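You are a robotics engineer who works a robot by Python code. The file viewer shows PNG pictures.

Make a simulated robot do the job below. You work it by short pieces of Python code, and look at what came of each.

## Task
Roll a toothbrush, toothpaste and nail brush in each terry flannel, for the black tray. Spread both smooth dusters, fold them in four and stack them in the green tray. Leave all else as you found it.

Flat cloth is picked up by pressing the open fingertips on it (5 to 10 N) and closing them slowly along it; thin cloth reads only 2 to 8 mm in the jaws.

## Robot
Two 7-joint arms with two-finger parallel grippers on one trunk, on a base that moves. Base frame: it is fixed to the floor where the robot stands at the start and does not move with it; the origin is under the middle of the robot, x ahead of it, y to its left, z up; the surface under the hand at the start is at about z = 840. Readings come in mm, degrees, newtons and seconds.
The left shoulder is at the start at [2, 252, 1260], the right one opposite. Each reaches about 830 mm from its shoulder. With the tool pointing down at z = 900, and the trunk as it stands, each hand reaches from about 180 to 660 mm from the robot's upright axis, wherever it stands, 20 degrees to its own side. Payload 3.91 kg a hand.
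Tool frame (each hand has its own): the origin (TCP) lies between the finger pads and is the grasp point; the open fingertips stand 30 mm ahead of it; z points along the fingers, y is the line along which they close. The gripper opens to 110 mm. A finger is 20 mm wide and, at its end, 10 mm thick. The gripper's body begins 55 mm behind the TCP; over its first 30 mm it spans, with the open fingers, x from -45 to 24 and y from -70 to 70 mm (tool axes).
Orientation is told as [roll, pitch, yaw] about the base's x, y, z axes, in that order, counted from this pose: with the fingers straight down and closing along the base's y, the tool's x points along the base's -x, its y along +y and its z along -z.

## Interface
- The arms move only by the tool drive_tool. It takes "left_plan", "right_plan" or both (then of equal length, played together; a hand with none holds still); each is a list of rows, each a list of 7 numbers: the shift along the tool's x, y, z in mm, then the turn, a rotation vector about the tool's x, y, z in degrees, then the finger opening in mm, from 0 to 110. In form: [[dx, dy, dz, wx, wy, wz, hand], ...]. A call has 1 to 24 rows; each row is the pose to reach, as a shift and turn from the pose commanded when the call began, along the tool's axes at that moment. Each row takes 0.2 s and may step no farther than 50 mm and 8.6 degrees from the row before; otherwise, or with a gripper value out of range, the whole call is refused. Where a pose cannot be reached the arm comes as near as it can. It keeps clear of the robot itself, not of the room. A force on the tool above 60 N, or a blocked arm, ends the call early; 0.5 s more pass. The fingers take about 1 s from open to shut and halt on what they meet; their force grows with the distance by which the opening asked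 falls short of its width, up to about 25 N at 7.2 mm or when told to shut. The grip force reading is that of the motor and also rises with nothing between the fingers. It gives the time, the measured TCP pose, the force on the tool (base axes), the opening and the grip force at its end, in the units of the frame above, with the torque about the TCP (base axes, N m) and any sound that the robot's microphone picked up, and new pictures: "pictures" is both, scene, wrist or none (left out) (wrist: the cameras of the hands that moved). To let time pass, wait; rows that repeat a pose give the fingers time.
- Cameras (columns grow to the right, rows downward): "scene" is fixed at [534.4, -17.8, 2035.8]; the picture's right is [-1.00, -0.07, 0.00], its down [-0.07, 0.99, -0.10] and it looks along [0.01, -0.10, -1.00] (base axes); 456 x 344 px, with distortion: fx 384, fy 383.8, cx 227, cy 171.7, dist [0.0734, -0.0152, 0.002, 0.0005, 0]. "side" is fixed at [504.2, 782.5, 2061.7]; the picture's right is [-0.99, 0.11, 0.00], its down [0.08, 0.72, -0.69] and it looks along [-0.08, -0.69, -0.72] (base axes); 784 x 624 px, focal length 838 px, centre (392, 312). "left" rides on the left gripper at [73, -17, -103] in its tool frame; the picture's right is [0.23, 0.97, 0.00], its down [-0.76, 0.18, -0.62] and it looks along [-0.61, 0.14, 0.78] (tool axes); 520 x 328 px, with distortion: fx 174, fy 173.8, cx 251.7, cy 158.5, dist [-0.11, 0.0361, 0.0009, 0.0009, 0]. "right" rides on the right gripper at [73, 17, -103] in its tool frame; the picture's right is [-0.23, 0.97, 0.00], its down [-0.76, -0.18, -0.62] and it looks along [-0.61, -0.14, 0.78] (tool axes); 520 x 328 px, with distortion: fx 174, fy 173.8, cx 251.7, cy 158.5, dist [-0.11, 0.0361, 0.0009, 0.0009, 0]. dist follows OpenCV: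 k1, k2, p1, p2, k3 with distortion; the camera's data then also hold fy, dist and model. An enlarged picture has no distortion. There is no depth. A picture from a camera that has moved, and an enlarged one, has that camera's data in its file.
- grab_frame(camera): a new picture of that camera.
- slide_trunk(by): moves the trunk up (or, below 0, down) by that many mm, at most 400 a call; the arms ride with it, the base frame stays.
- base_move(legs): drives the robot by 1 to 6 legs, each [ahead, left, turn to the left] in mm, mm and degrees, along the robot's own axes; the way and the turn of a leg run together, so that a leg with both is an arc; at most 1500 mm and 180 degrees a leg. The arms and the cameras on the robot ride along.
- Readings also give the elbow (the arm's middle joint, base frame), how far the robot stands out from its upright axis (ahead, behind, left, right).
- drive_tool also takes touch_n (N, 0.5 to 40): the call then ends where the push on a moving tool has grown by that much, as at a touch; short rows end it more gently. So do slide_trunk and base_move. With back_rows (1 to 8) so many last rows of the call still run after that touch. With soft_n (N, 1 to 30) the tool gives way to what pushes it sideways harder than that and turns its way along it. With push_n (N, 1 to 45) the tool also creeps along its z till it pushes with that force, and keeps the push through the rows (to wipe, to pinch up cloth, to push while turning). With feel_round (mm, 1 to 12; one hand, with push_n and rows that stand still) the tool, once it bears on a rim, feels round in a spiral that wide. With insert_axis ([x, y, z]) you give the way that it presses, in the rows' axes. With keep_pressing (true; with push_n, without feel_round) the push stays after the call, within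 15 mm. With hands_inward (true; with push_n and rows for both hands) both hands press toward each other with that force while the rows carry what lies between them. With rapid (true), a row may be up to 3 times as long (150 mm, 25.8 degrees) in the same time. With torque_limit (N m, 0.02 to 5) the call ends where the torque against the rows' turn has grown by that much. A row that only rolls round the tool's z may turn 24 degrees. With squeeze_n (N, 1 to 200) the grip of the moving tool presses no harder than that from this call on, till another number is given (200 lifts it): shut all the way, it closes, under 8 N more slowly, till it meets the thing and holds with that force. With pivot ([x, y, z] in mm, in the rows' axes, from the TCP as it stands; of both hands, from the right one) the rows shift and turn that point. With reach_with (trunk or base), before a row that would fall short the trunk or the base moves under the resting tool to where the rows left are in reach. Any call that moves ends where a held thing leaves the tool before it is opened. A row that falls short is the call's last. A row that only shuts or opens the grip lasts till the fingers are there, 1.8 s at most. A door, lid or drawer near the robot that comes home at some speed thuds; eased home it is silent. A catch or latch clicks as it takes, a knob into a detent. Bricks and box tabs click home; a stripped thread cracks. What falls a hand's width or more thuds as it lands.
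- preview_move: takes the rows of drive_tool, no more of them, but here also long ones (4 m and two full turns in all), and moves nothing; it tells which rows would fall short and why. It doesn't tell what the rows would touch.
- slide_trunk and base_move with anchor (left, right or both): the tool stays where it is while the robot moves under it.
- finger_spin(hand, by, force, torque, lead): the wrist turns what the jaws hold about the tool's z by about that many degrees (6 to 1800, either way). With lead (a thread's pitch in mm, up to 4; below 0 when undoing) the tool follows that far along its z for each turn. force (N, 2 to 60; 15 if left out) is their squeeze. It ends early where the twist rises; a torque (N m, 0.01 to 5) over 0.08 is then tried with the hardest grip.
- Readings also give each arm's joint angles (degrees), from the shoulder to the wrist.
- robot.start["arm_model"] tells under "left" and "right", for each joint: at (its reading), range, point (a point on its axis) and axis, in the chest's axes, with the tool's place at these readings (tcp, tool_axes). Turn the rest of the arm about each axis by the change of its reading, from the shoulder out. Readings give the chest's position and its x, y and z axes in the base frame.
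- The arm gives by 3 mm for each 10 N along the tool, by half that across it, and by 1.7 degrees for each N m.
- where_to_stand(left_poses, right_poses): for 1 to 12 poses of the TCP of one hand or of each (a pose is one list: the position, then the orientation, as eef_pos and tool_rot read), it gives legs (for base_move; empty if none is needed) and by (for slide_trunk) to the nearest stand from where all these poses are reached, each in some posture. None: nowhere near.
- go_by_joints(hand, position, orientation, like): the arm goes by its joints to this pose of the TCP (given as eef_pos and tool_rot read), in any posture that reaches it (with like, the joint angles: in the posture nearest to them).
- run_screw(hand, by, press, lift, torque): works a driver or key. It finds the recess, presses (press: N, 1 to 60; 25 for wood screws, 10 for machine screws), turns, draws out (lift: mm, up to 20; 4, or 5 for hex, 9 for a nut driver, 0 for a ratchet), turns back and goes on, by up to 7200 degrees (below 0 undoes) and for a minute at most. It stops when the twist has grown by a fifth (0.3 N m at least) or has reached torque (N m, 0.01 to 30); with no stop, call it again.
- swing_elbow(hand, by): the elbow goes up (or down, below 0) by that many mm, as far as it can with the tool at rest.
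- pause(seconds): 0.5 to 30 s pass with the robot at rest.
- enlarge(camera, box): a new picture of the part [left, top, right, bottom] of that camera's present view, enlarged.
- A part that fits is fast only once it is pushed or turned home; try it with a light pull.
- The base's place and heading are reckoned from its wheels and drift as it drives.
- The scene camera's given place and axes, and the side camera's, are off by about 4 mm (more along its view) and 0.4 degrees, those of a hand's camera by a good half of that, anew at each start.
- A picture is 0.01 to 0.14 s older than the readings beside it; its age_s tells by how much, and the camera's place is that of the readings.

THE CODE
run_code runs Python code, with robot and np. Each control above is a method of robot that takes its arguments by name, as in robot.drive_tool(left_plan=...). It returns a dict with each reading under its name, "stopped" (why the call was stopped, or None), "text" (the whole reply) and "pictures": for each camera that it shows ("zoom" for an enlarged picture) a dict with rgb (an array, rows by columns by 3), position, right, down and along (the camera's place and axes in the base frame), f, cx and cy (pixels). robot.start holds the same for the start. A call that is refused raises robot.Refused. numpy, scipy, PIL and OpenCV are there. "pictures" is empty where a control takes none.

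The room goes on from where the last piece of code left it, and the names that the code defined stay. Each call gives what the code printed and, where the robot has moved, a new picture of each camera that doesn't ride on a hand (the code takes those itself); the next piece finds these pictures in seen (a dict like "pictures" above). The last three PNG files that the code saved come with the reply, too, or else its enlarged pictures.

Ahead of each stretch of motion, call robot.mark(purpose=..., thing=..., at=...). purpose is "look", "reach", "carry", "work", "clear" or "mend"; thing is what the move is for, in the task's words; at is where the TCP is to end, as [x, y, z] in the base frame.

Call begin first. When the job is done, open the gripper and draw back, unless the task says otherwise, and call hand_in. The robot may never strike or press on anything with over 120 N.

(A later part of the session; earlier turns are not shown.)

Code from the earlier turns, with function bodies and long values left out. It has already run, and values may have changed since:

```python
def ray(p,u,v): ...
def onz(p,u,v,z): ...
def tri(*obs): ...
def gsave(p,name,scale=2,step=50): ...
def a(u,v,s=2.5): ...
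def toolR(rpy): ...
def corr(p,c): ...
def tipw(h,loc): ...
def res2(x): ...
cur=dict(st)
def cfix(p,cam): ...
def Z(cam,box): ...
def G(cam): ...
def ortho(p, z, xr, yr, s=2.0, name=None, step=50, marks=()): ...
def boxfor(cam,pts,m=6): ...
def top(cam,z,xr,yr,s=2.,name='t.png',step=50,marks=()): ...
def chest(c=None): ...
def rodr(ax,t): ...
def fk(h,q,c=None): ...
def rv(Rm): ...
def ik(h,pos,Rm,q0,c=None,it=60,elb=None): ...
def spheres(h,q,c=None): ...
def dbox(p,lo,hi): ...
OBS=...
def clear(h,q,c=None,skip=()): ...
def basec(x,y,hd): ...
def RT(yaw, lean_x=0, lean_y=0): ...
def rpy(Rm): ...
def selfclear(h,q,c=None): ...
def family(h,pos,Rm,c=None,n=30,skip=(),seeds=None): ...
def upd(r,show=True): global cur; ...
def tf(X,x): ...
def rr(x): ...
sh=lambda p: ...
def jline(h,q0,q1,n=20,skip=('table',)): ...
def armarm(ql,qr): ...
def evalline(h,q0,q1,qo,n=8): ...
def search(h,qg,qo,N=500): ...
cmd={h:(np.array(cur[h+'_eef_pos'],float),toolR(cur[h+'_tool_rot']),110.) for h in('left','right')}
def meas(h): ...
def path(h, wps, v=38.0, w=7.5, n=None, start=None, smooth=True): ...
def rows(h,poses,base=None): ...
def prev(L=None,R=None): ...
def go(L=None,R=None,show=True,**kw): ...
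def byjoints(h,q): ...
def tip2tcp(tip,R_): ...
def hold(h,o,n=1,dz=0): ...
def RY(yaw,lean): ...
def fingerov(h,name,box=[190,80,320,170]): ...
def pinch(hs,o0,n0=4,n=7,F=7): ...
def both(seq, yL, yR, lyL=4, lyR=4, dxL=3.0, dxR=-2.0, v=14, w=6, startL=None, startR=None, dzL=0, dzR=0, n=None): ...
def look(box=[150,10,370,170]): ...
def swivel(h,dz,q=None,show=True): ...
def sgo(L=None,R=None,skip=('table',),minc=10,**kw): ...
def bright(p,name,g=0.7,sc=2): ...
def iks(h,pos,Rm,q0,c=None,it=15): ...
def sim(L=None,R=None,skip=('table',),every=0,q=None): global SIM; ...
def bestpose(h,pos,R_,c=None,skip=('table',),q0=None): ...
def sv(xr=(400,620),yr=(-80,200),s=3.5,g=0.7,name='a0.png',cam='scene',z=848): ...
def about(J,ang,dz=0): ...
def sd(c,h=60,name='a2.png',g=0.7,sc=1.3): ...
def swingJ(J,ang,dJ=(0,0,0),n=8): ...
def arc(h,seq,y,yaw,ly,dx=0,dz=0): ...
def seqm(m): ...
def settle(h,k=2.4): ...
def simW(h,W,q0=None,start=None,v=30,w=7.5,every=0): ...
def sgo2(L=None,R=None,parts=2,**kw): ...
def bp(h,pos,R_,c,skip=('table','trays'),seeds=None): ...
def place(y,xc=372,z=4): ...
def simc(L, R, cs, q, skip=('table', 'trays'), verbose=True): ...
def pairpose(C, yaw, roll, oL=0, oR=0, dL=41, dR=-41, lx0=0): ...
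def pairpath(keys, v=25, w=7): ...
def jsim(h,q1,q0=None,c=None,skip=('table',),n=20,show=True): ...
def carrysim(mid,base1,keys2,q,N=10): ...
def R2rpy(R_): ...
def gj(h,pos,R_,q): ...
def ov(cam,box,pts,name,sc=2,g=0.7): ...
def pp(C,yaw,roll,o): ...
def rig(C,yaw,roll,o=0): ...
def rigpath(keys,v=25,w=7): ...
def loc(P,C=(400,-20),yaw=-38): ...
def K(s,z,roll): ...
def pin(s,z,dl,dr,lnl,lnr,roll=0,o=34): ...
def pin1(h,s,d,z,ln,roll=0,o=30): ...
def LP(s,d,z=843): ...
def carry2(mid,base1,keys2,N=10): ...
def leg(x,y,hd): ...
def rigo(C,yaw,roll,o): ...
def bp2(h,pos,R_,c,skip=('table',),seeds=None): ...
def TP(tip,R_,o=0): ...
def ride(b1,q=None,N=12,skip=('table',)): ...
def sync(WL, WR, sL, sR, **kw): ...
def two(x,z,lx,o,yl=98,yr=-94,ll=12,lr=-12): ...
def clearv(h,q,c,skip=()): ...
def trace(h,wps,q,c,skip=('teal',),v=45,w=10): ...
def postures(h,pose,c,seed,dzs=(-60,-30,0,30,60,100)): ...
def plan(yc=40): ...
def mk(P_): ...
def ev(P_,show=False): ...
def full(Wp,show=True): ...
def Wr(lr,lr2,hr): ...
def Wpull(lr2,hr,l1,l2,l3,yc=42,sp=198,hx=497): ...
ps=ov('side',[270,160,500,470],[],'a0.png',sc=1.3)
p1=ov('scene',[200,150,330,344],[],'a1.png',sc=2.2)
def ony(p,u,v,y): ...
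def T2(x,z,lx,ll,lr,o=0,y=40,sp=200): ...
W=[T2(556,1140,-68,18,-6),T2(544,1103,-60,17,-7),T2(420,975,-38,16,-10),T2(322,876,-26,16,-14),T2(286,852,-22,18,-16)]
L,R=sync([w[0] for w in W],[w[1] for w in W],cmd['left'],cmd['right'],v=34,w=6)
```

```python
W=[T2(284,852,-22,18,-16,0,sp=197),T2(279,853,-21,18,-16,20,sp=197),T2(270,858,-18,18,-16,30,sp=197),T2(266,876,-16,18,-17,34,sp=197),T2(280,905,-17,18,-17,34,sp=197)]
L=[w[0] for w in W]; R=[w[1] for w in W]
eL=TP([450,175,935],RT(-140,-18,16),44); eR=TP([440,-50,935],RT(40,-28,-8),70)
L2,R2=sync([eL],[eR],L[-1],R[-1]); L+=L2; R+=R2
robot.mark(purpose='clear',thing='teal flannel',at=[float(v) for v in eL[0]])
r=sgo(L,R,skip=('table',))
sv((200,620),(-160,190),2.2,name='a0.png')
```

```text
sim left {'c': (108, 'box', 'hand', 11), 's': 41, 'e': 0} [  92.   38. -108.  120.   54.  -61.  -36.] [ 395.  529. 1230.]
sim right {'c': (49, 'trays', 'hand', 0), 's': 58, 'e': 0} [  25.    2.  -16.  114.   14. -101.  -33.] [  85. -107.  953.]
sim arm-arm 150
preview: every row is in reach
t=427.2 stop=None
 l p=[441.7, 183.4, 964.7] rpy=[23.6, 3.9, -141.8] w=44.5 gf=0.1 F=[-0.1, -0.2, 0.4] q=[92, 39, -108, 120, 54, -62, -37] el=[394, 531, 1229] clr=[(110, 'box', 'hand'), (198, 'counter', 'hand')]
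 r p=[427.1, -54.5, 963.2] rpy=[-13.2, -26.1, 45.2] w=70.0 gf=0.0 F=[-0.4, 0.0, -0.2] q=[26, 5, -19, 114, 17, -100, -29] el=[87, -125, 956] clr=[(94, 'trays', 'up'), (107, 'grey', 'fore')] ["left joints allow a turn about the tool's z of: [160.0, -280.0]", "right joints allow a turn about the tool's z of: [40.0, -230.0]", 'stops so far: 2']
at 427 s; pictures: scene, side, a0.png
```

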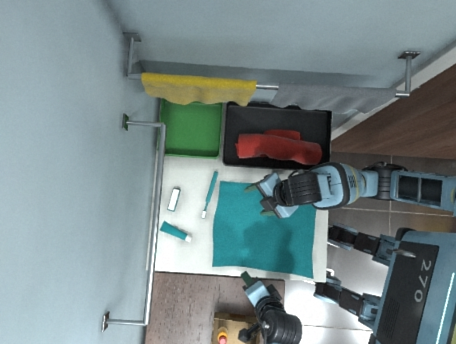

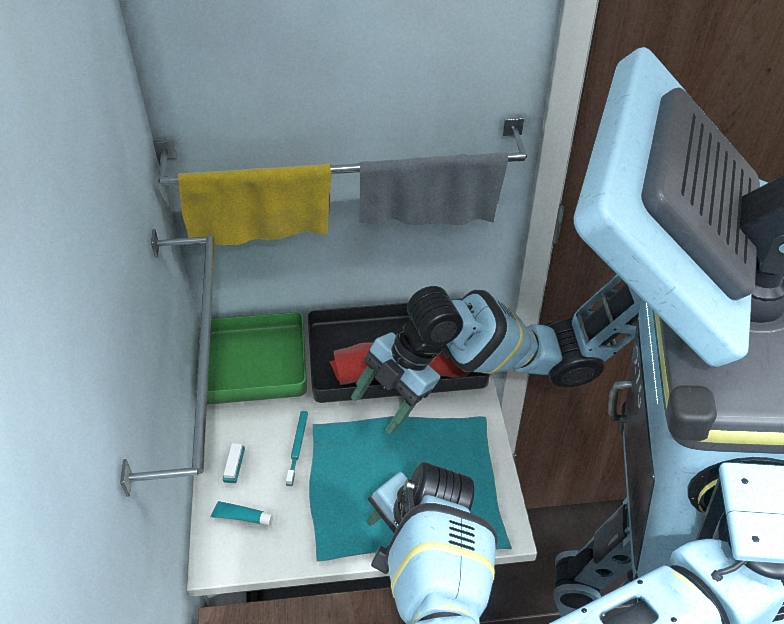

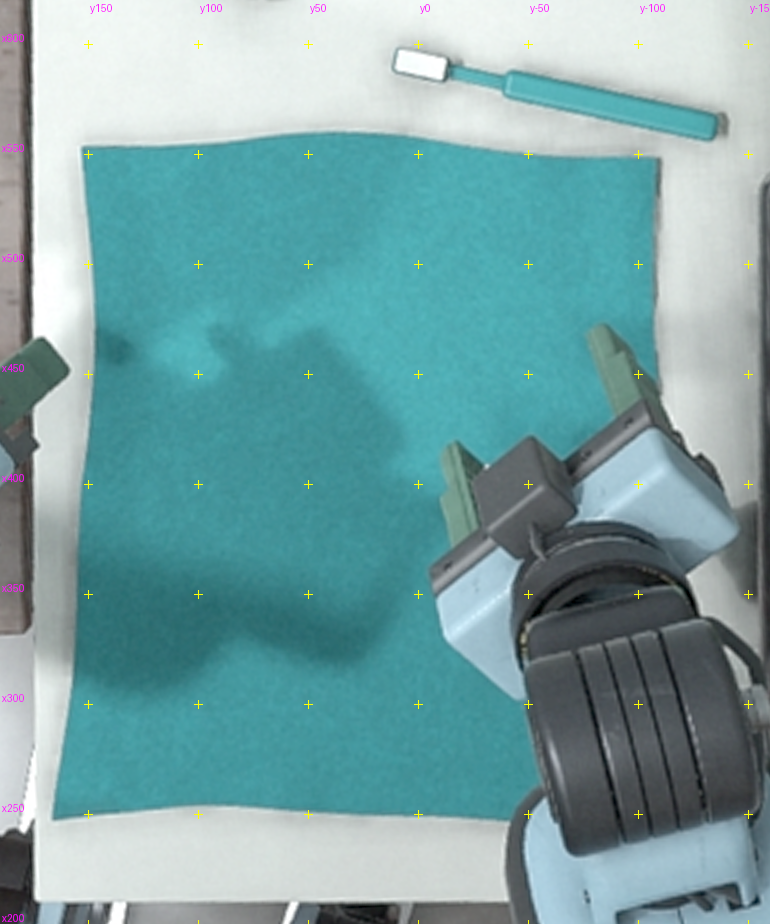

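```python
pn=ov('scene',[155,180,205,250],[],'a0.png',sc=2)
B2=(35,142,-10); c,q0,S0=ride(B2)
WR=[S0['right'],TP([668,-38,895],RY(-11,-35),92),TP([684,-41,849],RY(-11,-35),92),TP([650,-40,900],RY(-11,-35),70),TP([471,-32,852],RY(0,-30),70),TP([471,-32,900],RY(0,-30),70),TP([574,-75,890],RT(79,-12,-18),34),TP([576,-75,843],RT(79,-10,-18),34),TP([560,-60,890],RT(82,-10,-18),34),TP([497,-5,847],RT(90,-4,-20),34),TP([531,-45,845],RT(90,0,-20),34),TP([450,-45,870],RT(90,-35,-20),34),TP([274,-30,880],RT(90,-8,-20),34),TP([274,-30,845],RT(90,-2,-20),34),TP([400,-35,1050],RT(90,-30,-15),34),TP([570,-45,870],RT(90,-8,-20),34)]
for o in trace('right',WR,q0['right'],c,skip=('table',),v=30,w=6): print('R',*o)
WL=[S0['left'],TP([645,68,895],RY(-200,18),46),TP([652,65,844],RY(-200,18),46),TP([630,68,900],RY(-190,15),46),TP([470,55,847],RT(-90,0,14),46),TP([531,85,845],RT(-90,0,14),34),TP([450,85,870],RT(-90,-35,14),34),TP([274,100,845],RT(-90,0,14),34),TP([400,95,1050],RT(-90,-25,14),34),TP([570,85,870],RT(-90,0,14),34)]
for o in trace('left',WL,q0['left'],c,skip=('table',),v=30,w=6): print('L',*o)
```

```text
ride {'left': (108, 'box', 'hand', np.float64(0.0)), 'right': (63, 'trays', 'up', np.float64(1.0))} {'left': array([454., 182., 964.]), 'right': array([456., -57., 962.])}
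R (58, 'trays', 'up') 48 0.0 13 [50, -10, -20, 57, -8, -69, 25] [244, -79, 1044]
R (81, 'trays', 'hand') 82 0.1 12 [55, -11, -20, 41, -8, -57, 28] [259, -76, 1063]
R (91, 'trays', 'hand') 73 0.1 13 [47, -9, -21, 65, -8, -73, 25] [230, -84, 1027]
R (65, 'trays', 'up') 38 0.0 15 [18, 1, -25, 106, -2, -86, 16] [82, -116, 939]
R (77, 'trays', 'fore') 39 0.0 20 [21, 0, -25, 111, -2, -95, 15] [101, -113, 945]
R (43, 'grey', 'up') 49 0.0 21 [52, 12, -31, 68, 45, -88, -66] [231, -201, 1048]
R (45, 'trays', 'hand') 133 0.0 30 [52, 9, -32, 58, 44, -82, -70] [234, -189, 1046]
R (47, 'grey', 'up') 135 0.0 25 [51, 11, -32, 70, 45, -90, -65] [228, -198, 1043]
R (55, 'grey', 'up') 118 0.0 24 [43, 10, -36, 78, 46, -91, -66] [196, -186, 1009]
R (49, 'trays', 'hand') 124 0.0 23 [51, 9, -35, 62, 49, -92, -73] [230, -186, 1040]
R (26, 'frame', 'up') 130 0.1 26 [20, 26, -32, 113, 33, -68, -67] [62, -254, 969]
R (20, 'frame', 'up') 99 0.0 11 [12, 31, -31, 133, 44, -97, -49] [12, -273, 972]
R (28, 'rwall', 'up') 102 0.0 14 [12, 30, -32, 126, 45, -97, -51] [17, -266, 968]
R (3, 'frame', 'up') 108 0.0 9 [42, 28, -33, 134, 45, -105, -43] [159, -277, 1027]
R (6, 'frame', 'up') 140 0.0 13 [55, 11, -39, 62, 51, -84, -74] [242, -195, 1058]
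L (49, 'bwall', 'hand') 144 0.0 25 [90, 2, -111, 50, 85, -56, -136] [401, 319, 1209]
L (42, 'bwall', 'hand') 130 0.1 20 [83, -3, -110, 36, 86, -52, -144] [384, 288, 1169]
L (47, 'bwall', 'hand') 136 0.0 22 [91, 1, -111, 51, 86, -60, -125] [400, 312, 1214]
L (64, 'bwall', 'hand') 140 0.0 25 [85, 13, -109, 82, 83, -53, -9] [404, 383, 1184]
L (98, 'box', 'hand') 171 0.0 37 [84, 15, -107, 71, 90, -54, -24] [403, 392, 1179]
L (96, 'box', 'hand') 155 0.1 27 [88, 16, -120, 111, 27, -69, 35] [406, 397, 1193]
L (105, 'box', 'hand') 103 0.0 23 [82, 18, -116, 121, 53, -60, 34] [398, 414, 1166]
L (158, 'box', 'hand') 86 0.0 15 [109, 22, -104, 128, 63, -75, 29] [405, 432, 1318]
L (88, 'brail', 'wrist') 108 0.0 21 [85, 13, -104, 62, 95, -58, -32] [405, 377, 1187]
at 427 s; pictures: a0.png
```

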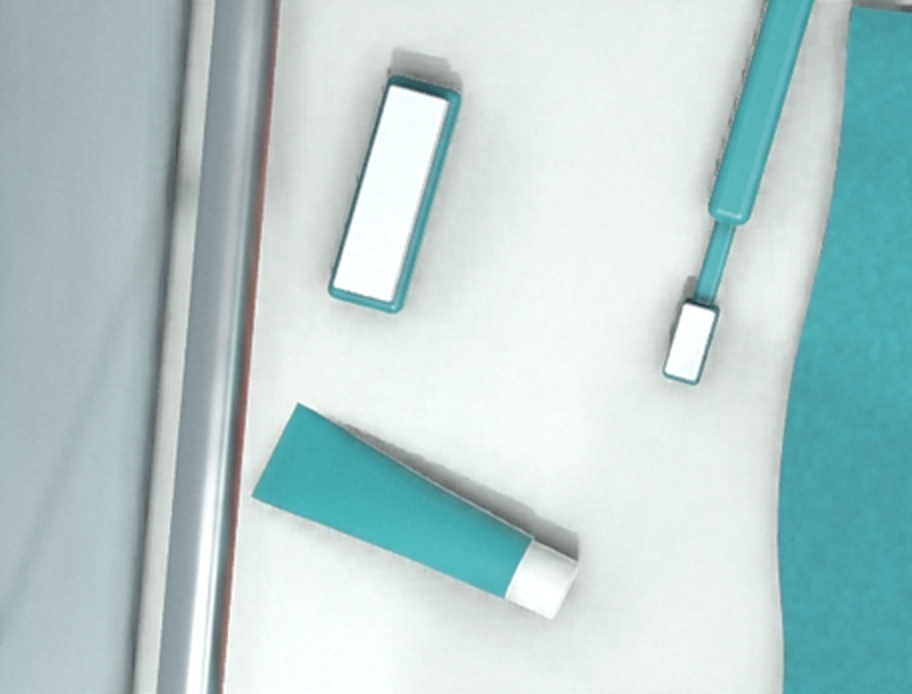

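```python
for nm,uv,z in(('nb c1',(390,74),848),('nb c2',(462,90),848),('nb c3',(400,313),848),('nb c4',(328,294),848),('crimp',(276,450),845),('capend',(566,592),850),('capbase',(519,568),850),('tb head',(680,382),850),('tb sh',(729,222),846)): print(nm,onz(pn,*a(*uv,2),z).round())
robot.mark(purpose='reach',thing='teal nail brush',at=[667,-38,874])
r=robot.base_move(legs=[leg(*B2)]); upd(r); print(cur['robot x, y, heading'])
for h in cmd: cmd[h]=meas(h)+(cmd[h][2],)
R=path('right',[TP([662,-38,890],RY(-11,-35),94)])
r=sgo(None,R,skip=('table',))
pr=ov('right',[110,0,390,190],[((683,-41,848),'c'),((690,-5,848),'a'),((676,-77,848),'b')],'a1.png')
```

```text
nb c1 [690. -77. 848.]
nb c2 [667. -73. 848.]
nb c3 [681.  -3. 848.]
nb c4 [703.  -8. 848.]
crimp [716.  41. 845.]
capend [623.  78. 850.]
capbase [638.  72. 850.]
tb head [593.  12. 850.]
tb sh [581. -38. 846.]
t=428.5 stop=None
 l p=[455.2, 179.9, 964.5] rpy=[23.5, 3.9, -137.5] w=44.5 gf=0.0 F=[-0.1, 0.0, 0.2] q=[92, 38, -108, 120, 54, -62, -37] el=[382, 523, 1229] clr=[(114, 'box', 'hand'), (198, 'counter', 'hand')]
 r p=[457.9, -58.5, 963.0] rpy=[-13.4, -26.1, 49.5] w=70.0 gf=0.1 F=[-0.2, 0.1, 0.2] q=[26, 6, -19, 114, 17, -101, -29] el=[124, -154, 956] clr=[(61, 'trays', 'up'), (92, 'grey', 'fore')] ['stops so far: 2']
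[31.4, 141.8, -9.7]
sim right {'c': (56, 'trays', 'up', 1), 's': 45, 'e': 0} [ 48. -11. -18.  60. -10. -70.  24.] [ 238.  -76. 1035.]
sim arm-arm 98
preview: every row is in reach
t=431.3 stop=None
 l p=[454.7, 180.4, 964.9] rpy=[23.6, 3.9, -137.5] w=44.5 gf=0.0 F=[0.1, -0.3, 0.4] q=[92, 39, -108, 120, 54, -62, -37] el=[382, 523, 1229] clr=[(113, 'box', 'hand'), (197, 'counter', 'hand')]
 r p=[644.1, -33.5, 915.4] rpy=[-0.2, -35.1, -11.0] w=94.0 gf=0.1 F=[0.1, -0.3, -0.1] q=[48, -12, -16, 60, -12, -70, 23] el=[236, -70, 1035] clr=[(106, 'bwall', 'hand'), (111, 'trays', 'hand')] ["right joints allow a turn about the tool's z of: [10.0, -240.0]", 'stops so far: 2']
at 431 s; pictures: scene, side, a1.png
```

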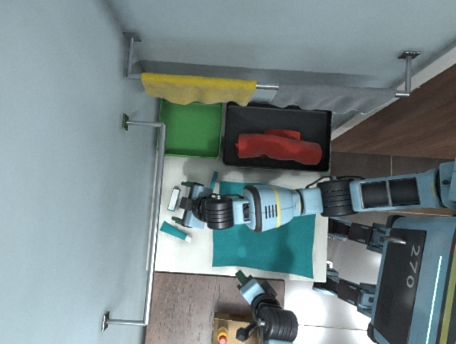

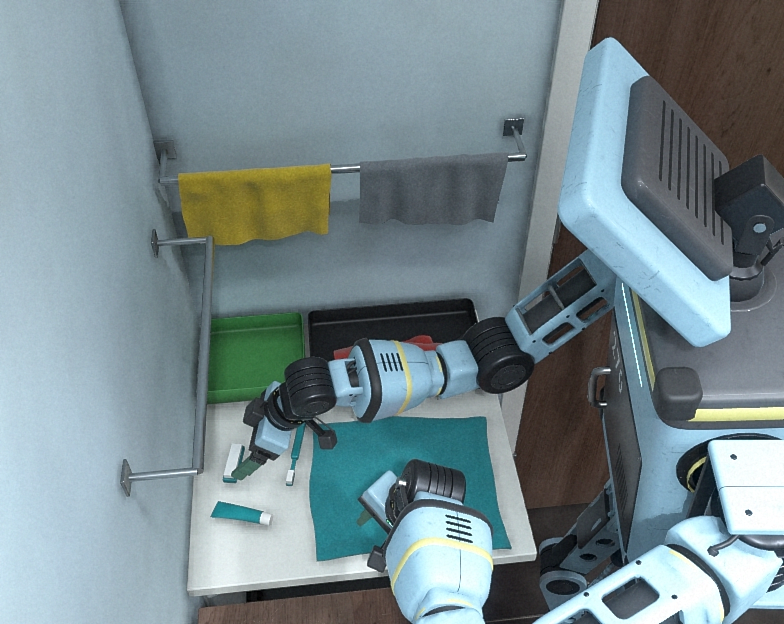

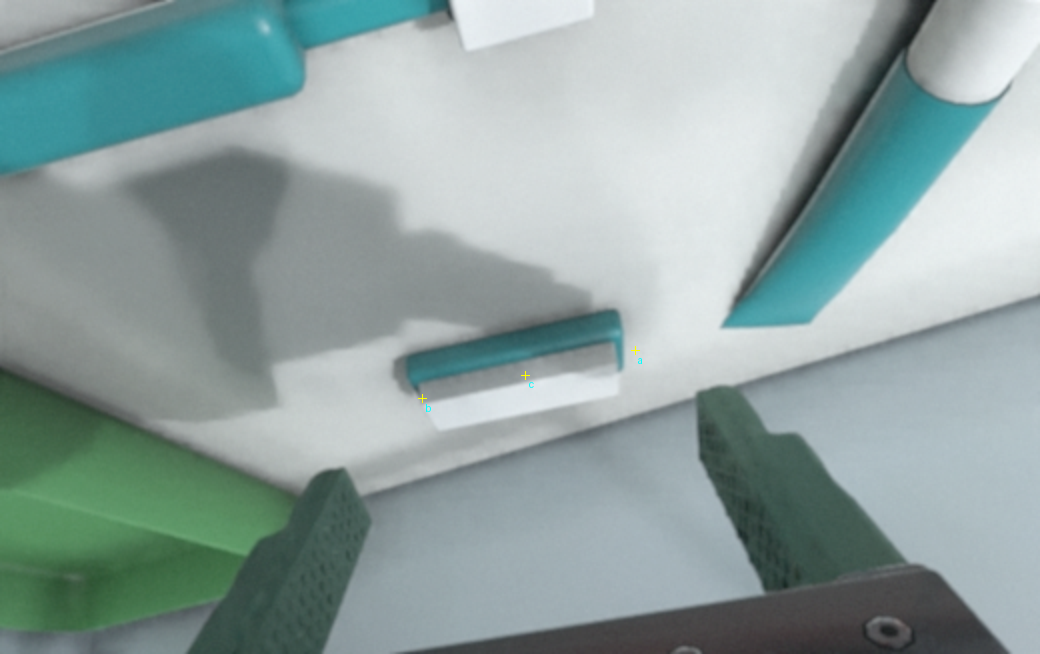

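```python
for nm,uv,z in(('nb near R',(408,357),841),('nb near L',(618,311),841),('crimp R',(723,327),841),('crimp L',(814,322),841),('white top far R',(439,430),861),('white top far L',(619,394),861),('white top near R',(429,403),861),('white top near L',(617,367),861)): print(nm,onz(pr,*a(*uv,2),z).round())
for nm,uv,z in(('crimp R',(298,404),843),('crimp L',(253,496),843),('w',(390,85),861),('w',(448,98),861),('w',(394,302),861),('w',(335,288),861)): print(nm,onz(pn,*a(*uv,2),z).round())
print(tri((pr,*a(723,327,2)),(pn,*a(298,404,2))))
```

```text
nb near R [663. -73. 841.]
nb near L [678.  -7. 841.]
crimp R [704.  24. 841.]
crimp L [719.  53. 841.]
white top far R [678. -72. 861.]
white top far L [691. -13. 861.]
white top near R [662. -67. 861.]
white top near L [676. -10. 861.]
crimp R [711.  27. 843.]
crimp L [722.  56. 843.]
w [688. -73. 861.]
w [670. -70. 861.]
w [681.  -7. 861.]
w [700. -10. 861.]
(array([711.7,  25.8, 836. ]), [1.3, 1.3])
at 431 s; pictures: none, as the robot has not moved
```

```python
Rn=RY(-11.5,-35)
R=[TP([675,-41,872],Rn,92),TP([684,-43,856],Rn,90),TP([686.5,-43.3,847.5],Rn,88),TP([686.5,-43.3,847.5],Rn,76),TP([686.5,-43.3,847.5],Rn,55)]
r=sgo(None,R,skip=('table',),squeeze_n=12)
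pr=ov('right',[110,0,390,190],[],'a1.png')
```

```text
sim right {'c': (78, 'trays', 'hand', 2), 's': 77, 'e': 0} [ 54. -13. -15.  40. -12. -57.  26.] [ 261.  -71. 1064.]
sim arm-arm 98
preview: every row is in reach
t=433.6 stop=None
 l p=[454.8, 180.4, 964.8] rpy=[23.6, 3.9, -137.5] w=44.5 gf=0.1 F=[-0.2, -0.2, 0.2] q=[92, 39, -108, 120, 54, -62, -37] el=[382, 523, 1229] clr=[(113, 'box', 'hand'), (197, 'counter', 'hand')]
 r p=[668.8, -38.5, 873.6] rpy=[-0.3, -35.1, -11.4] w=71.2 gf=10.9 F=[-0.3, 0.0, 0.2] q=[54, -13, -16, 41, -12, -57, 26] el=[260, -70, 1063] clr=[(80, 'bwall', 'hand'), (81, 'trays', 'hand')] ["right joints allow a turn about the tool's z of: [30.0, -230.0]", 'stops so far: 2']
at 434 s; pictures: scene, side, a1.png
```

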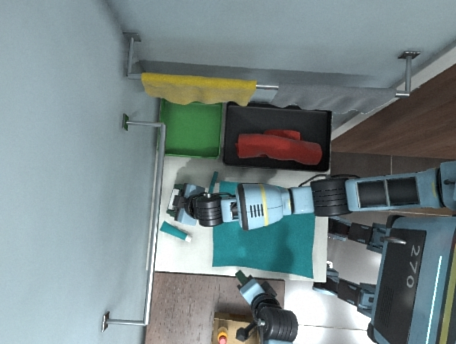

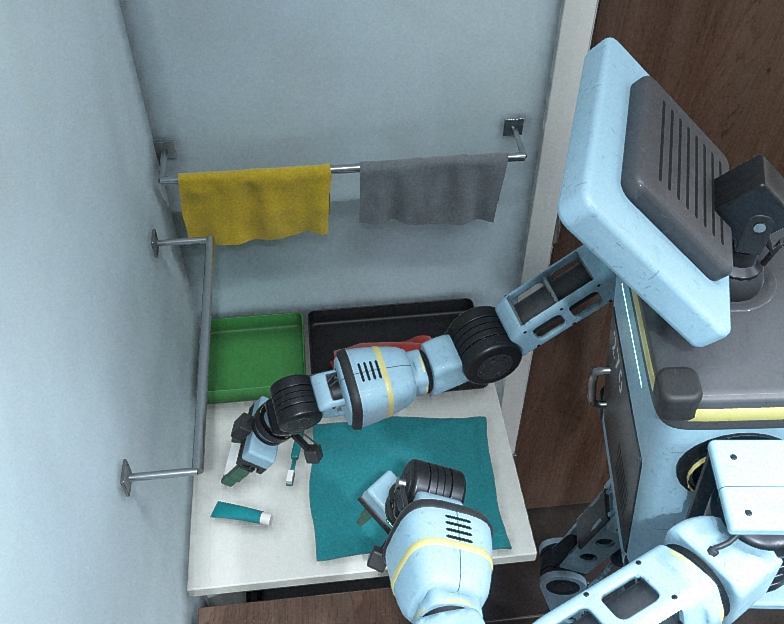

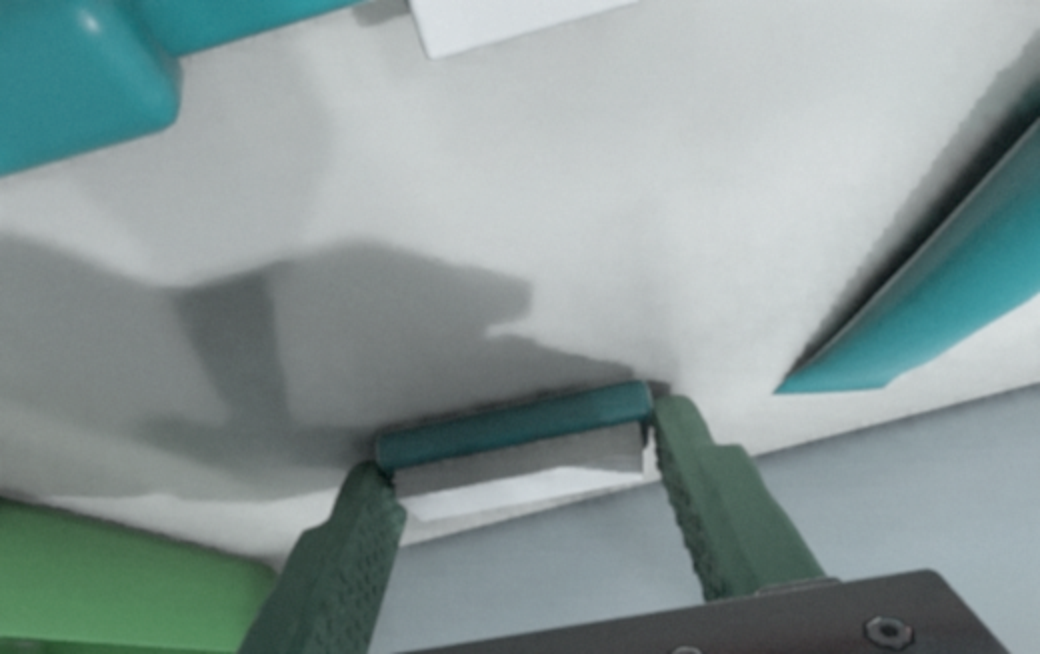

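```python
R=path('right',[TP([678,-43,872],Rn,55),TP([640,-42,890],RY(-9,-35),55),TP([490,-36,880],RY(0,-35),55)],v=36)
L=path('left',[TP([590,175,935],RT(-175,-18,12),46)],n=len(R))
R2=[TP([476,-36,866],RY(0,-35),55),TP([472,-36,856],RY(0,-35),55),TP([471.5,-36,851.5],RY(0,-35),55),TP([471.5,-36,851.5],RY(0,-35),55)]
L2=path('left',[TP([640,74,893],RY(-201.5,18),46)],start=L[-1],n=4)
robot.mark(purpose='carry',thing='teal nail brush',at=[float(v) for v in R2[-1][0]])
r=sgo(L+L2,R+R2,skip=('table',))
pr=ov('right',[110,0,390,190],[],'a1.png')
pl=ov('left',[130,0,410,190],[((716,41,843),'crimp'),((623,78,850),'cap'),((638,72,850),'')],'a0.png')
```

```text
sim left {'c': (54, 'bwall', 'hand', 10), 's': 148, 'e': 0} [  91.    4. -112.   54.   85.  -54. -136.] [ 404.  329. 1213.]
sim right {'c': (70, 'trays', 'fore', 9), 's': 20, 'e': 0.2} [ 13.  -2. -22. 108.  -7. -80.  11.] [ 59. -97. 933.]
sim arm-arm 91
preview: every row is in reach
t=436.4 stop=None
 l p=[630.8, 77.8, 923.4] rpy=[-0.2, 18.1, 158.3] w=44.5 gf=0.0 F=[0.3, -0.4, 0.3] q=[90, 5, -111, 54, 84, -55, -136] el=[403, 331, 1211] clr=[(55, 'bwall', 'hand'), (68, 'brail', 'wrist')]
 r p=[453.2, -35.2, 878.2] rpy=[-0.3, -35.2, 0.0] w=71.0 gf=11.7 F=[-0.6, -0.7, 3.1] q=[13, -1, -22, 108, -7, -80, 12] el=[59, -100, 933] clr=[(70, 'trays', 'fore'), (177, 'grey', 'fore')] ["left joints allow a turn about the tool's z of: [30.0, -310.0]", "right joints allow a turn about the tool's z of: [0.0, -300.0]", 'stops so far: 2']
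at 436 s; pictures: scene, side, a1.png, a0.png
```

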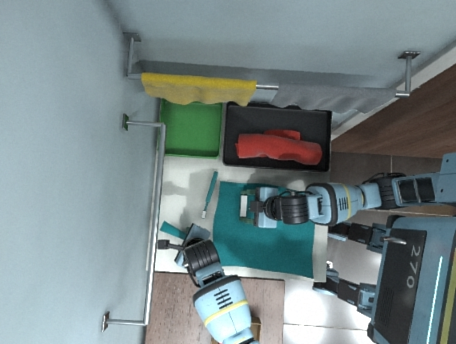

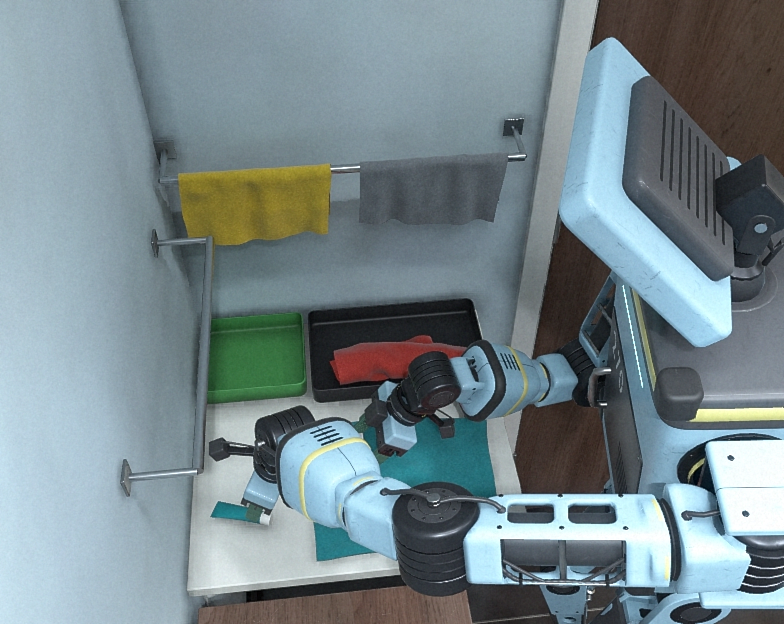

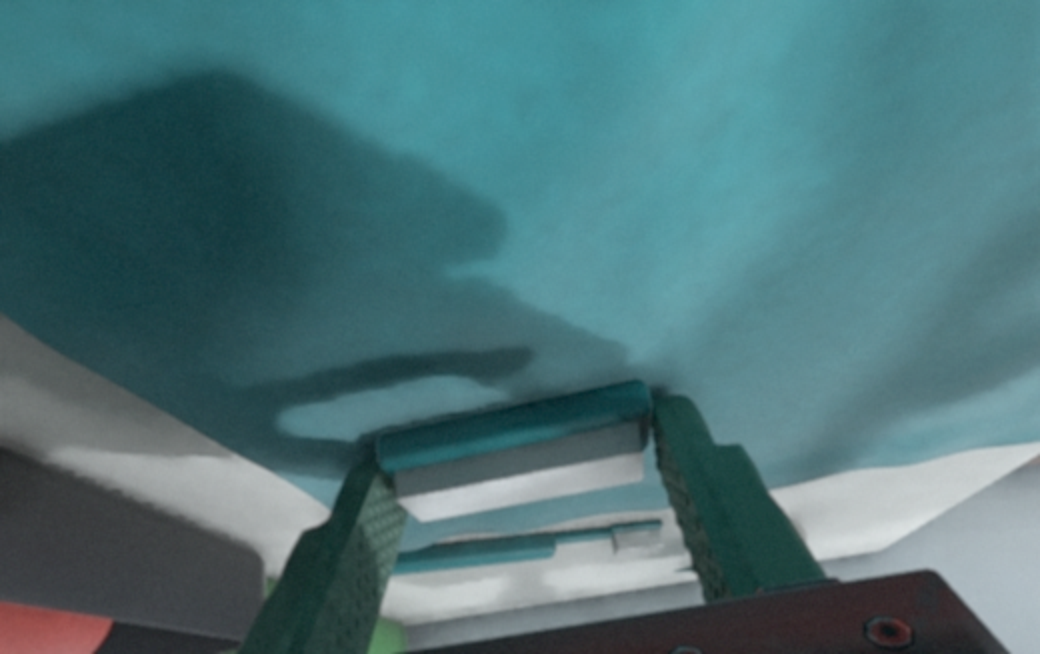

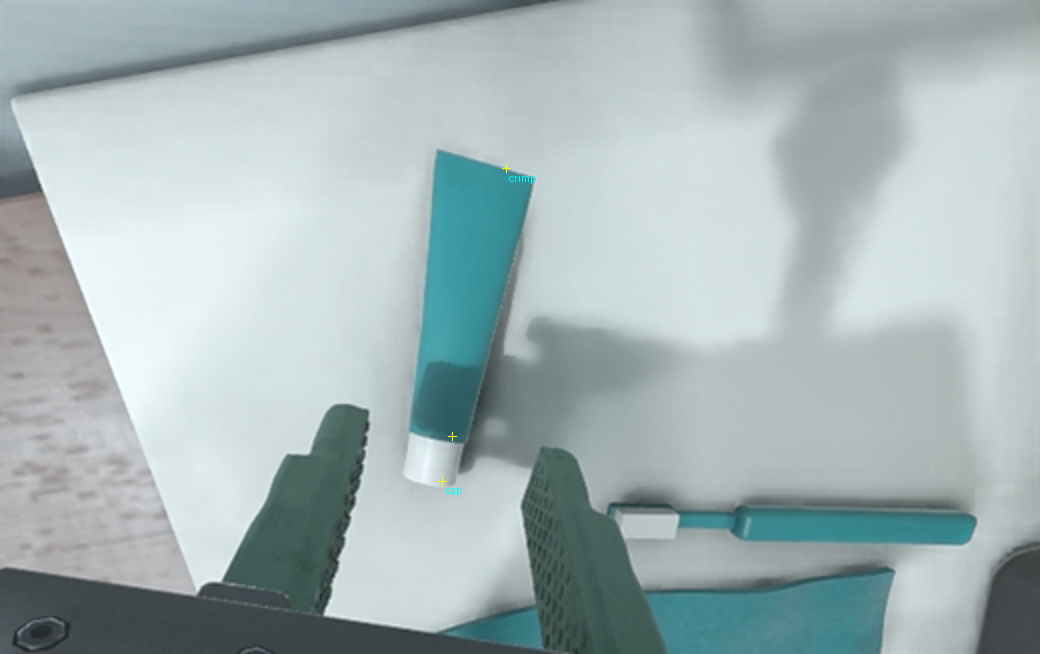

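```python
A_=onz(pl,*a(486,163,2),843); B_=onz(pl,*a(437,437,2),853); print(A_.round(1),B_.round(1),np.degrees(np.arctan2(*(A_-B_)[1::-1])))
u=(A_-B_)*[1,1,0]; u/=np.linalg.norm(u); g=B_*[1,1,0]+u*22; print(g)
Rp=RY(-180+np.degrees(np.arctan2(u[1],u[0])),18)
R=[TP([471.5,-36,852.5],RY(0,-35),82),TP([470,-36,860],RY(0,-35),84),TP([468,-36,884],RY(0,-34),84)]
R+=path('right',[TP([510,-60,905],RT(35,-24,-12),56),TP([570,-76,885],RT(79,-12,-18),34)],start=R[-1])
L=path('left',[TP(g+[-4,2,866],Rp,44)],n=3); L+=[TP(g+[0,0,851],Rp,42),TP(g+[0,0,845.5],Rp,40),TP(g+[0,0,845.5],Rp,28),TP(g+[0,0,845.5],Rp,8)]
robot.mark(purpose='reach',thing='teal toothpaste',at=[float(v) for v in L[-1][0]])
r=sgo(L,R,skip=('table',),squeeze_n=8)
pl=ov('left',[130,0,410,190],[],'a0.png')
pr=ov('right',[110,0,390,190],[((581,-38,846),'sh'),((562,-137,846),'end'),((593,12,850),'head')],'a1.png')
sv((380,740),(-160,190),2.2,name='a2.png')
```

```text
[718.3  46.9 843. ] [639.2  77.1 853. ] -20.87590463891205
[659.75696822  69.26828588   0.        ]
sim left {'c': (35, 'bwall', 'hand', 3), 's': 127, 'e': 0.1} [  82.   -4. -109.   33.   87.  -52. -148.] [ 381.  284. 1166.]
sim right {'c': (48, 'grey', 'fore', 13), 's': 25, 'e': 0.1} [ 50.  11. -28.  69.  42. -89. -67.] [ 227. -197. 1039.]
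sim arm-arm 101
preview: every row is in reach
t=439.7 stop=None
 l p=[651.4, 72.8, 876.4] rpy=[0.2, 18.5, 159.3] w=23.0 gf=6.3 F=[0.9, -0.5, 2.6] q=[82, -3, -108, 34, 85, -52, -147] el=[383, 289, 1168] clr=[(35, 'bwall', 'hand'), (99, 'brail', 'wrist')]
 r p=[562.4, -84.7, 913.3] rpy=[-9.0, -19.8, 82.5] w=45.2 gf=0.0 F=[-0.3, -0.1, -0.1] q=[50, 11, -28, 70, 42, -89, -66] el=[226, -197, 1038] clr=[(48, 'grey', 'fore'), (54, 'yellow', 'wrist')] ["left joints allow a turn about the tool's z of: [20.0, -320.0]", "right joints allow a turn about the tool's z of: [190.0, -110.0]", 'stops so far: 2']
at 440 s; pictures: scene, side, a0.png, a1.png, a2.png
```

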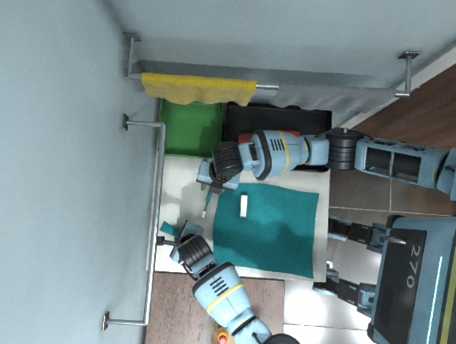

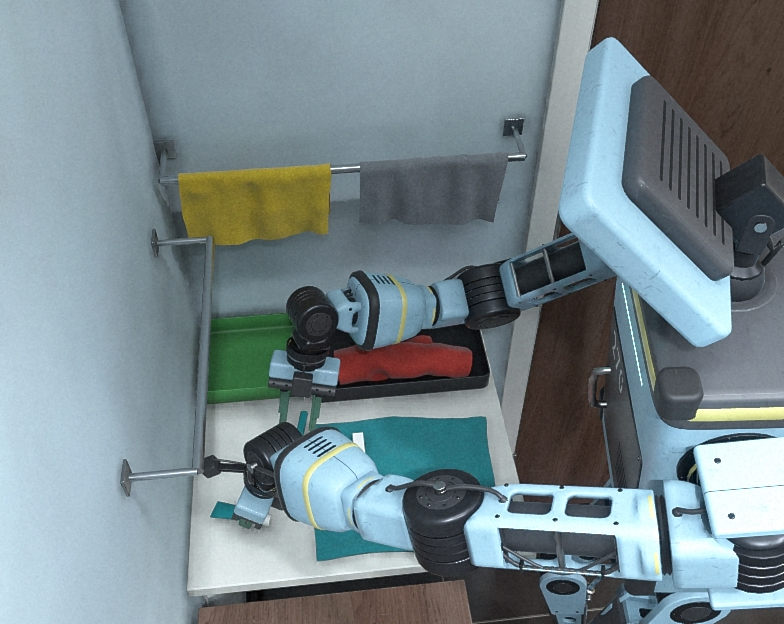

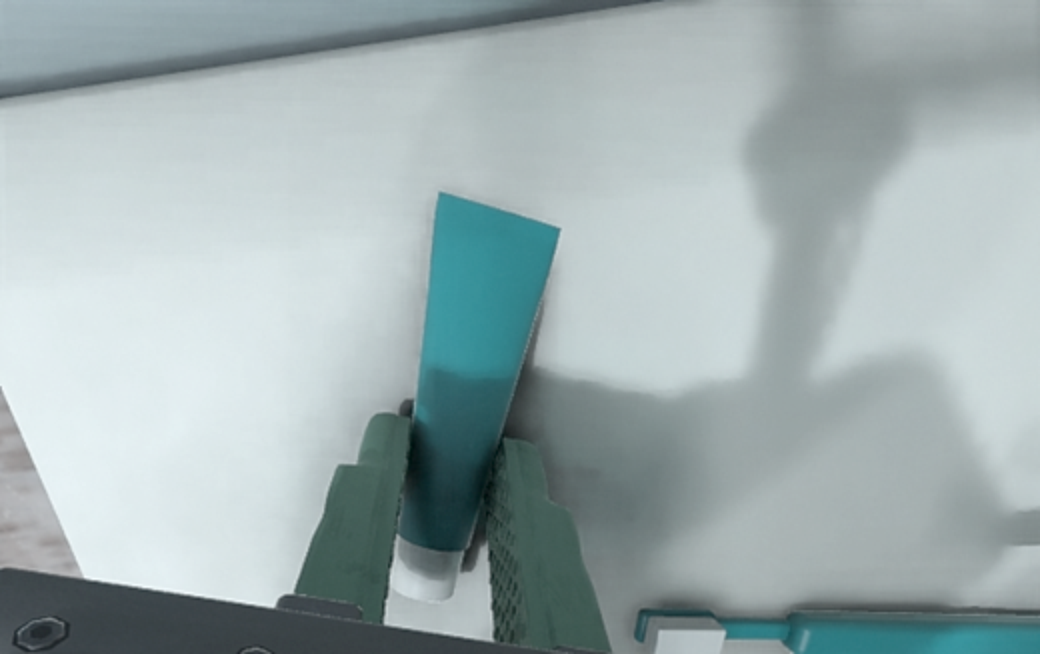

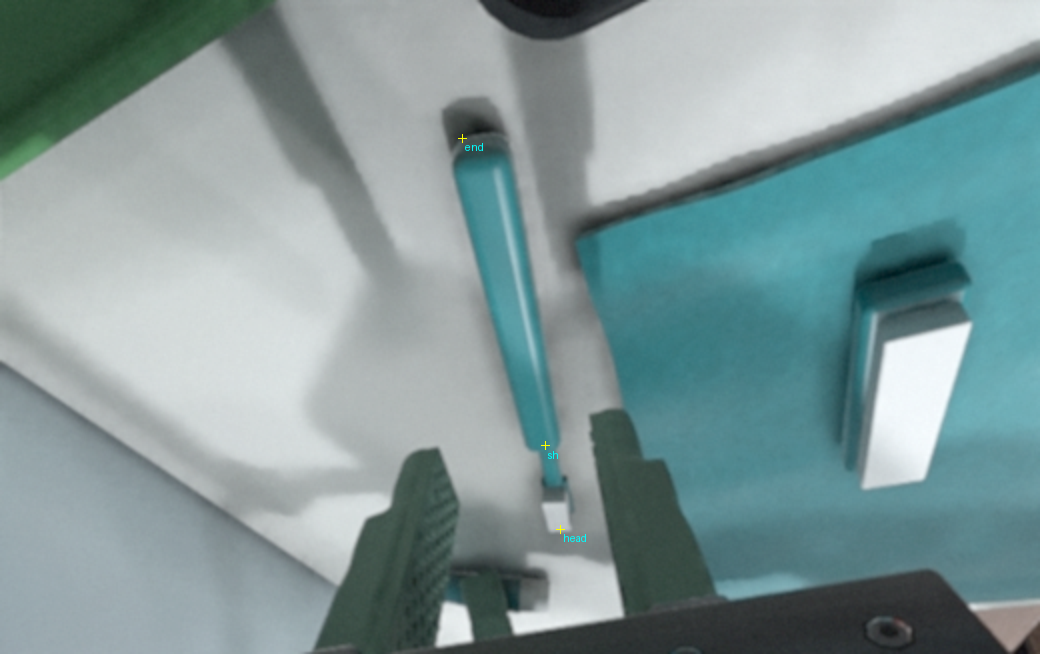

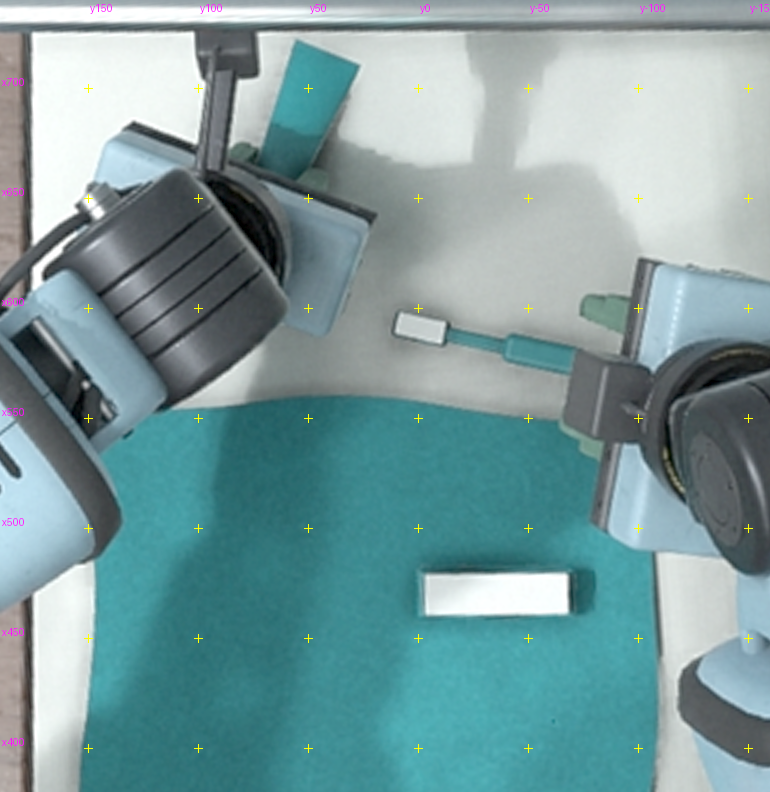

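```python
E_=onz(pr,*a(482,160,2),850); S_=onz(pr,*a(543,445,2),849); u2=(S_-E_)*[1,1,0]; u2/=np.linalg.norm(u2); yw=np.degrees(np.arctan2(u2[1],u2[0])); gt=E_*[1,1,0]+u2*62; print(E_.round(1),S_.round(1),yw,gt)
Rt=rodr(u2,np.radians(-7))@RY(yw,-25); print(Rt[:,2])
L=path('left',[TP(g+[-3,1,866],Rp,8),TP([600,72,892],RY(-170,17),8),TP([490,54,885],RY(-95,14),8),TP([473,50,862],RY(-90,13),8)],v=34,w=8.3)
L+=[TP([472,49,853],RY(-90,13),8),TP([472,49,850.5],RY(-90,13),8)]
R=path('right',[TP(gt+[-1,-2,868],Rt,30),TP(gt+[0,0,848],Rt,30)],n=6)+[TP(gt+[0,0,845.5],Rt,o) for o in(30,18,0)]
R=[cmd['right'][:2]+(32,)]*(len(L)-len(R))+R
robot.mark(purpose='carry',thing='teal toothpaste',at=[float(v) for v in L[-1][0]])
print(len(L)); r=sgo(L,R,skip=('table',),squeeze_n=9)
pl=ov('left',[130,0,410,190],[],'a0.png'); pr=ov('right',[110,0,390,190],[],'a1.png')
```

```text
[ 558.6 -133.   850. ] [580.2 -41.5 849. ] 76.74357033066367 [572.84992357 -72.65839133   0.        ]
[ 0.20441844  0.38602947 -0.89955231]
17
sim left {'c': (43, 'bwall', 'hand', 0), 's': 124, 'e': 0.1} [  84.   -6. -110.   59.   86.  -81.  -12.] [ 380.  270. 1181.]
sim right {'c': (36, 'trays', 'hand', 14), 's': 126, 'e': 0.1} [ 48.   9. -26.  62.  44. -82. -70.] [ 221. -190. 1031.]
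sim arm-arm 32
preview: every row is in reach
t=441.5 stop=stopped in row 4 (left hand): the held thing left the tool; the commanded pose is now the measured one
 l p=[600.9, 71.9, 917.8] rpy=[0.0, 17.3, -175.5] w=11.0 gf=0.0 F=[0.8, -0.6, -0.1] q=[91, 2, -114, 58, 80, -62, -102] el=[401, 314, 1218] clr=[(88, 'bwall', 'hand'), (93, 'brail', 'wrist')]
 r p=[563.2, -84.8, 914.1] rpy=[-8.9, -19.7, 82.7] w=33.2 gf=0.0 F=[-0.3, 0.2, 0.2] q=[50, 11, -28, 70, 42, -89, -66] el=[226, -197, 1038] clr=[(48, 'grey', 'fore'), (54, 'yellow', 'wrist')] ["left joints allow a turn about the tool's z of: [70.0, -280.0]", "right joints allow a turn about the tool's z of: [190.0, -110.0]", 'stops so far: 2', 'stopped in row 4 (left hand): the held thing left the tool; the commanded pose is now the measured one']
at 441 s; pictures: scene, side, a0.png, a1.png
```

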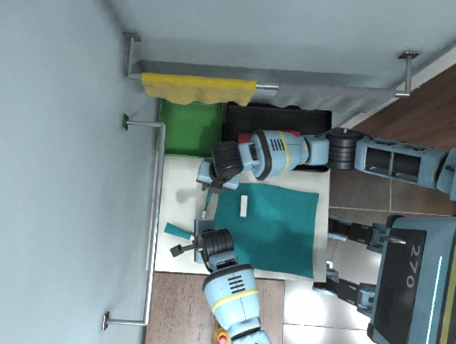

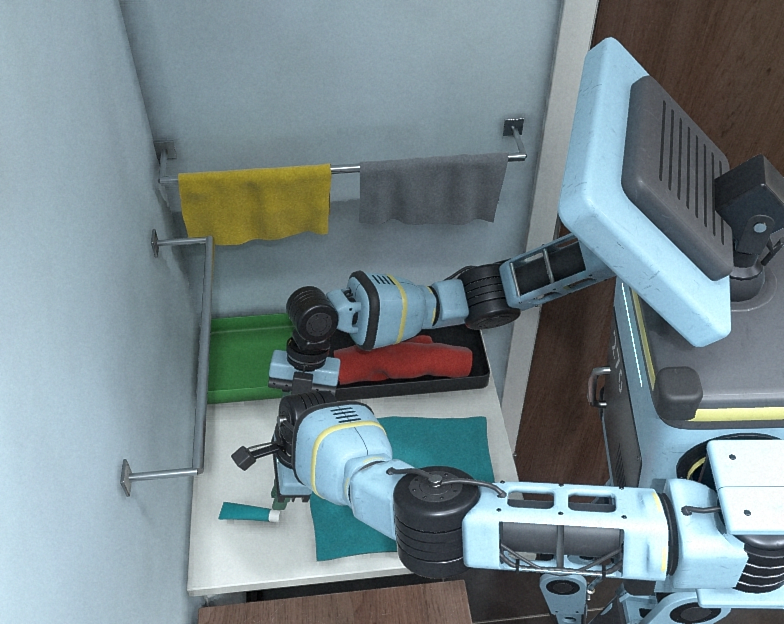

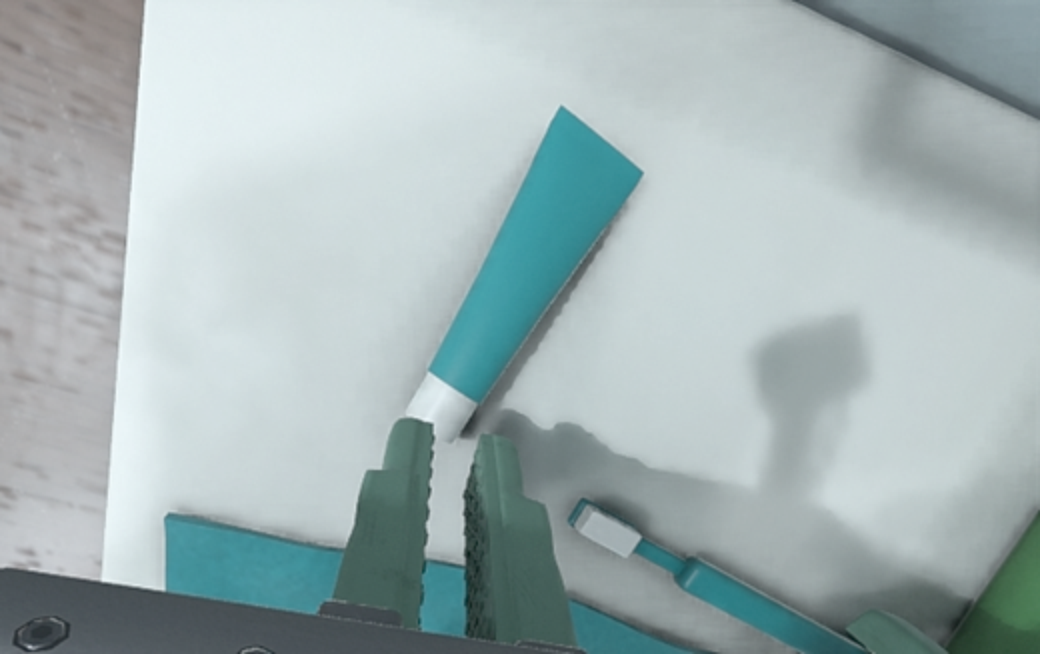

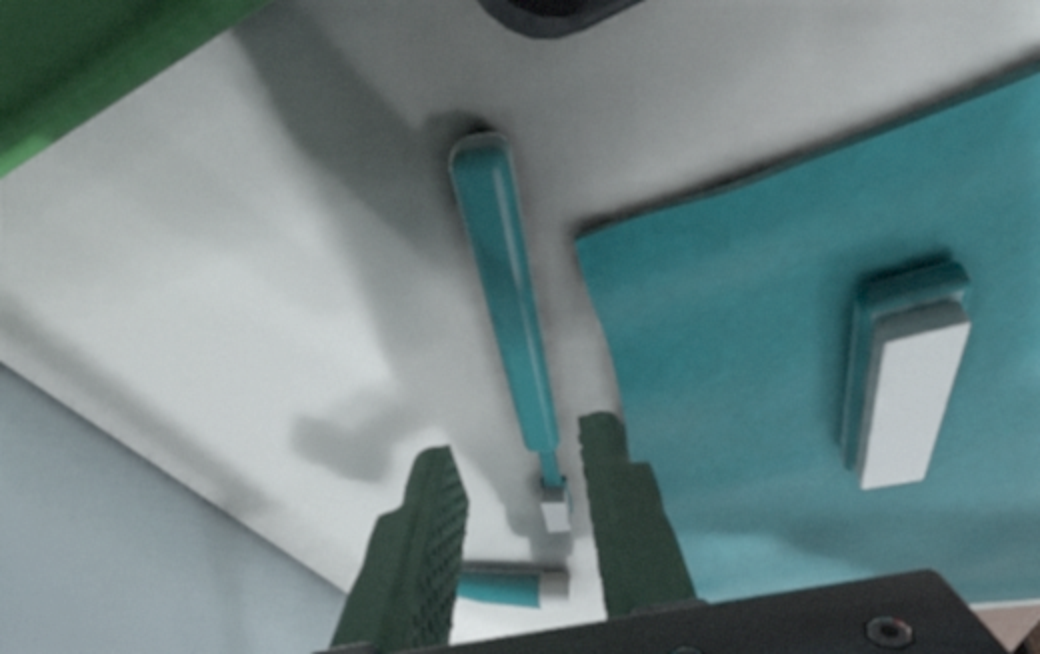

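```python
A_=onz(pl,*a(602,139,2),843); B_=onz(pl,*a(455,385,2),853); u=(A_-B_)*[1,1,0]; u/=np.linalg.norm(u); g=B_*[1,1,0]+u*17; an=np.degrees(np.arctan2(u[1],u[0])); print(A_.round(1),B_.round(1),an,g)
Rp=RY(-180+an,13)
L=path('left',[TP(g+[-8,2,872],Rp,42)],n=3)+[TP(g+[0,0,854],Rp,42),TP(g+[0,0,842.5],Rp,42),TP(g+[0,0,842.5],Rp,40)]
robot.mark(purpose='mend',thing='teal toothpaste',at=[float(v) for v in L[-1][0]])
r=sgo(L,None,skip=('table',),squeeze_n=14)
pl=ov('left',[130,0,410,190],[],'a0.png')
```

```text
[706.4  51.4 843. ] [626.3  74.3 853. ] -15.97862045363574 [642.67318663  69.61377653   0.        ]
sim left {'c': (39, 'bwall', 'hand', 3), 's': 123, 'e': 0.1} [  82.   -6. -109.   30.   89.  -57. -146.] [ 377.  272. 1166.]
sim arm-arm 78
preview: every row is in reach
t=444.1 stop=None
 l p=[636.4, 72.0, 872.5] rpy=[0.1, 13.2, 164.1] w=39.0 gf=0.1 F=[0.1, -0.5, 0.4] q=[81, -5, -107, 31, 87, -58, -145] el=[378, 276, 1165] clr=[(40, 'bwall', 'hand'), (98, 'brail', 'wrist')]
 r p=[563.0, -84.8, 914.0] rpy=[-8.9, -19.7, 82.7] w=33.2 gf=0.0 F=[0.2, 0.1, 0.2] q=[50, 11, -28, 69, 42, -89, -66] el=[226, -197, 1038] clr=[(48, 'grey', 'fore'), (54, 'yellow', 'wrist')] ["left joints allow a turn about the tool's z of: [20.0, -310.0]", 'stops so far: 2']
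at 444 s; pictures: scene, side, a0.png
```

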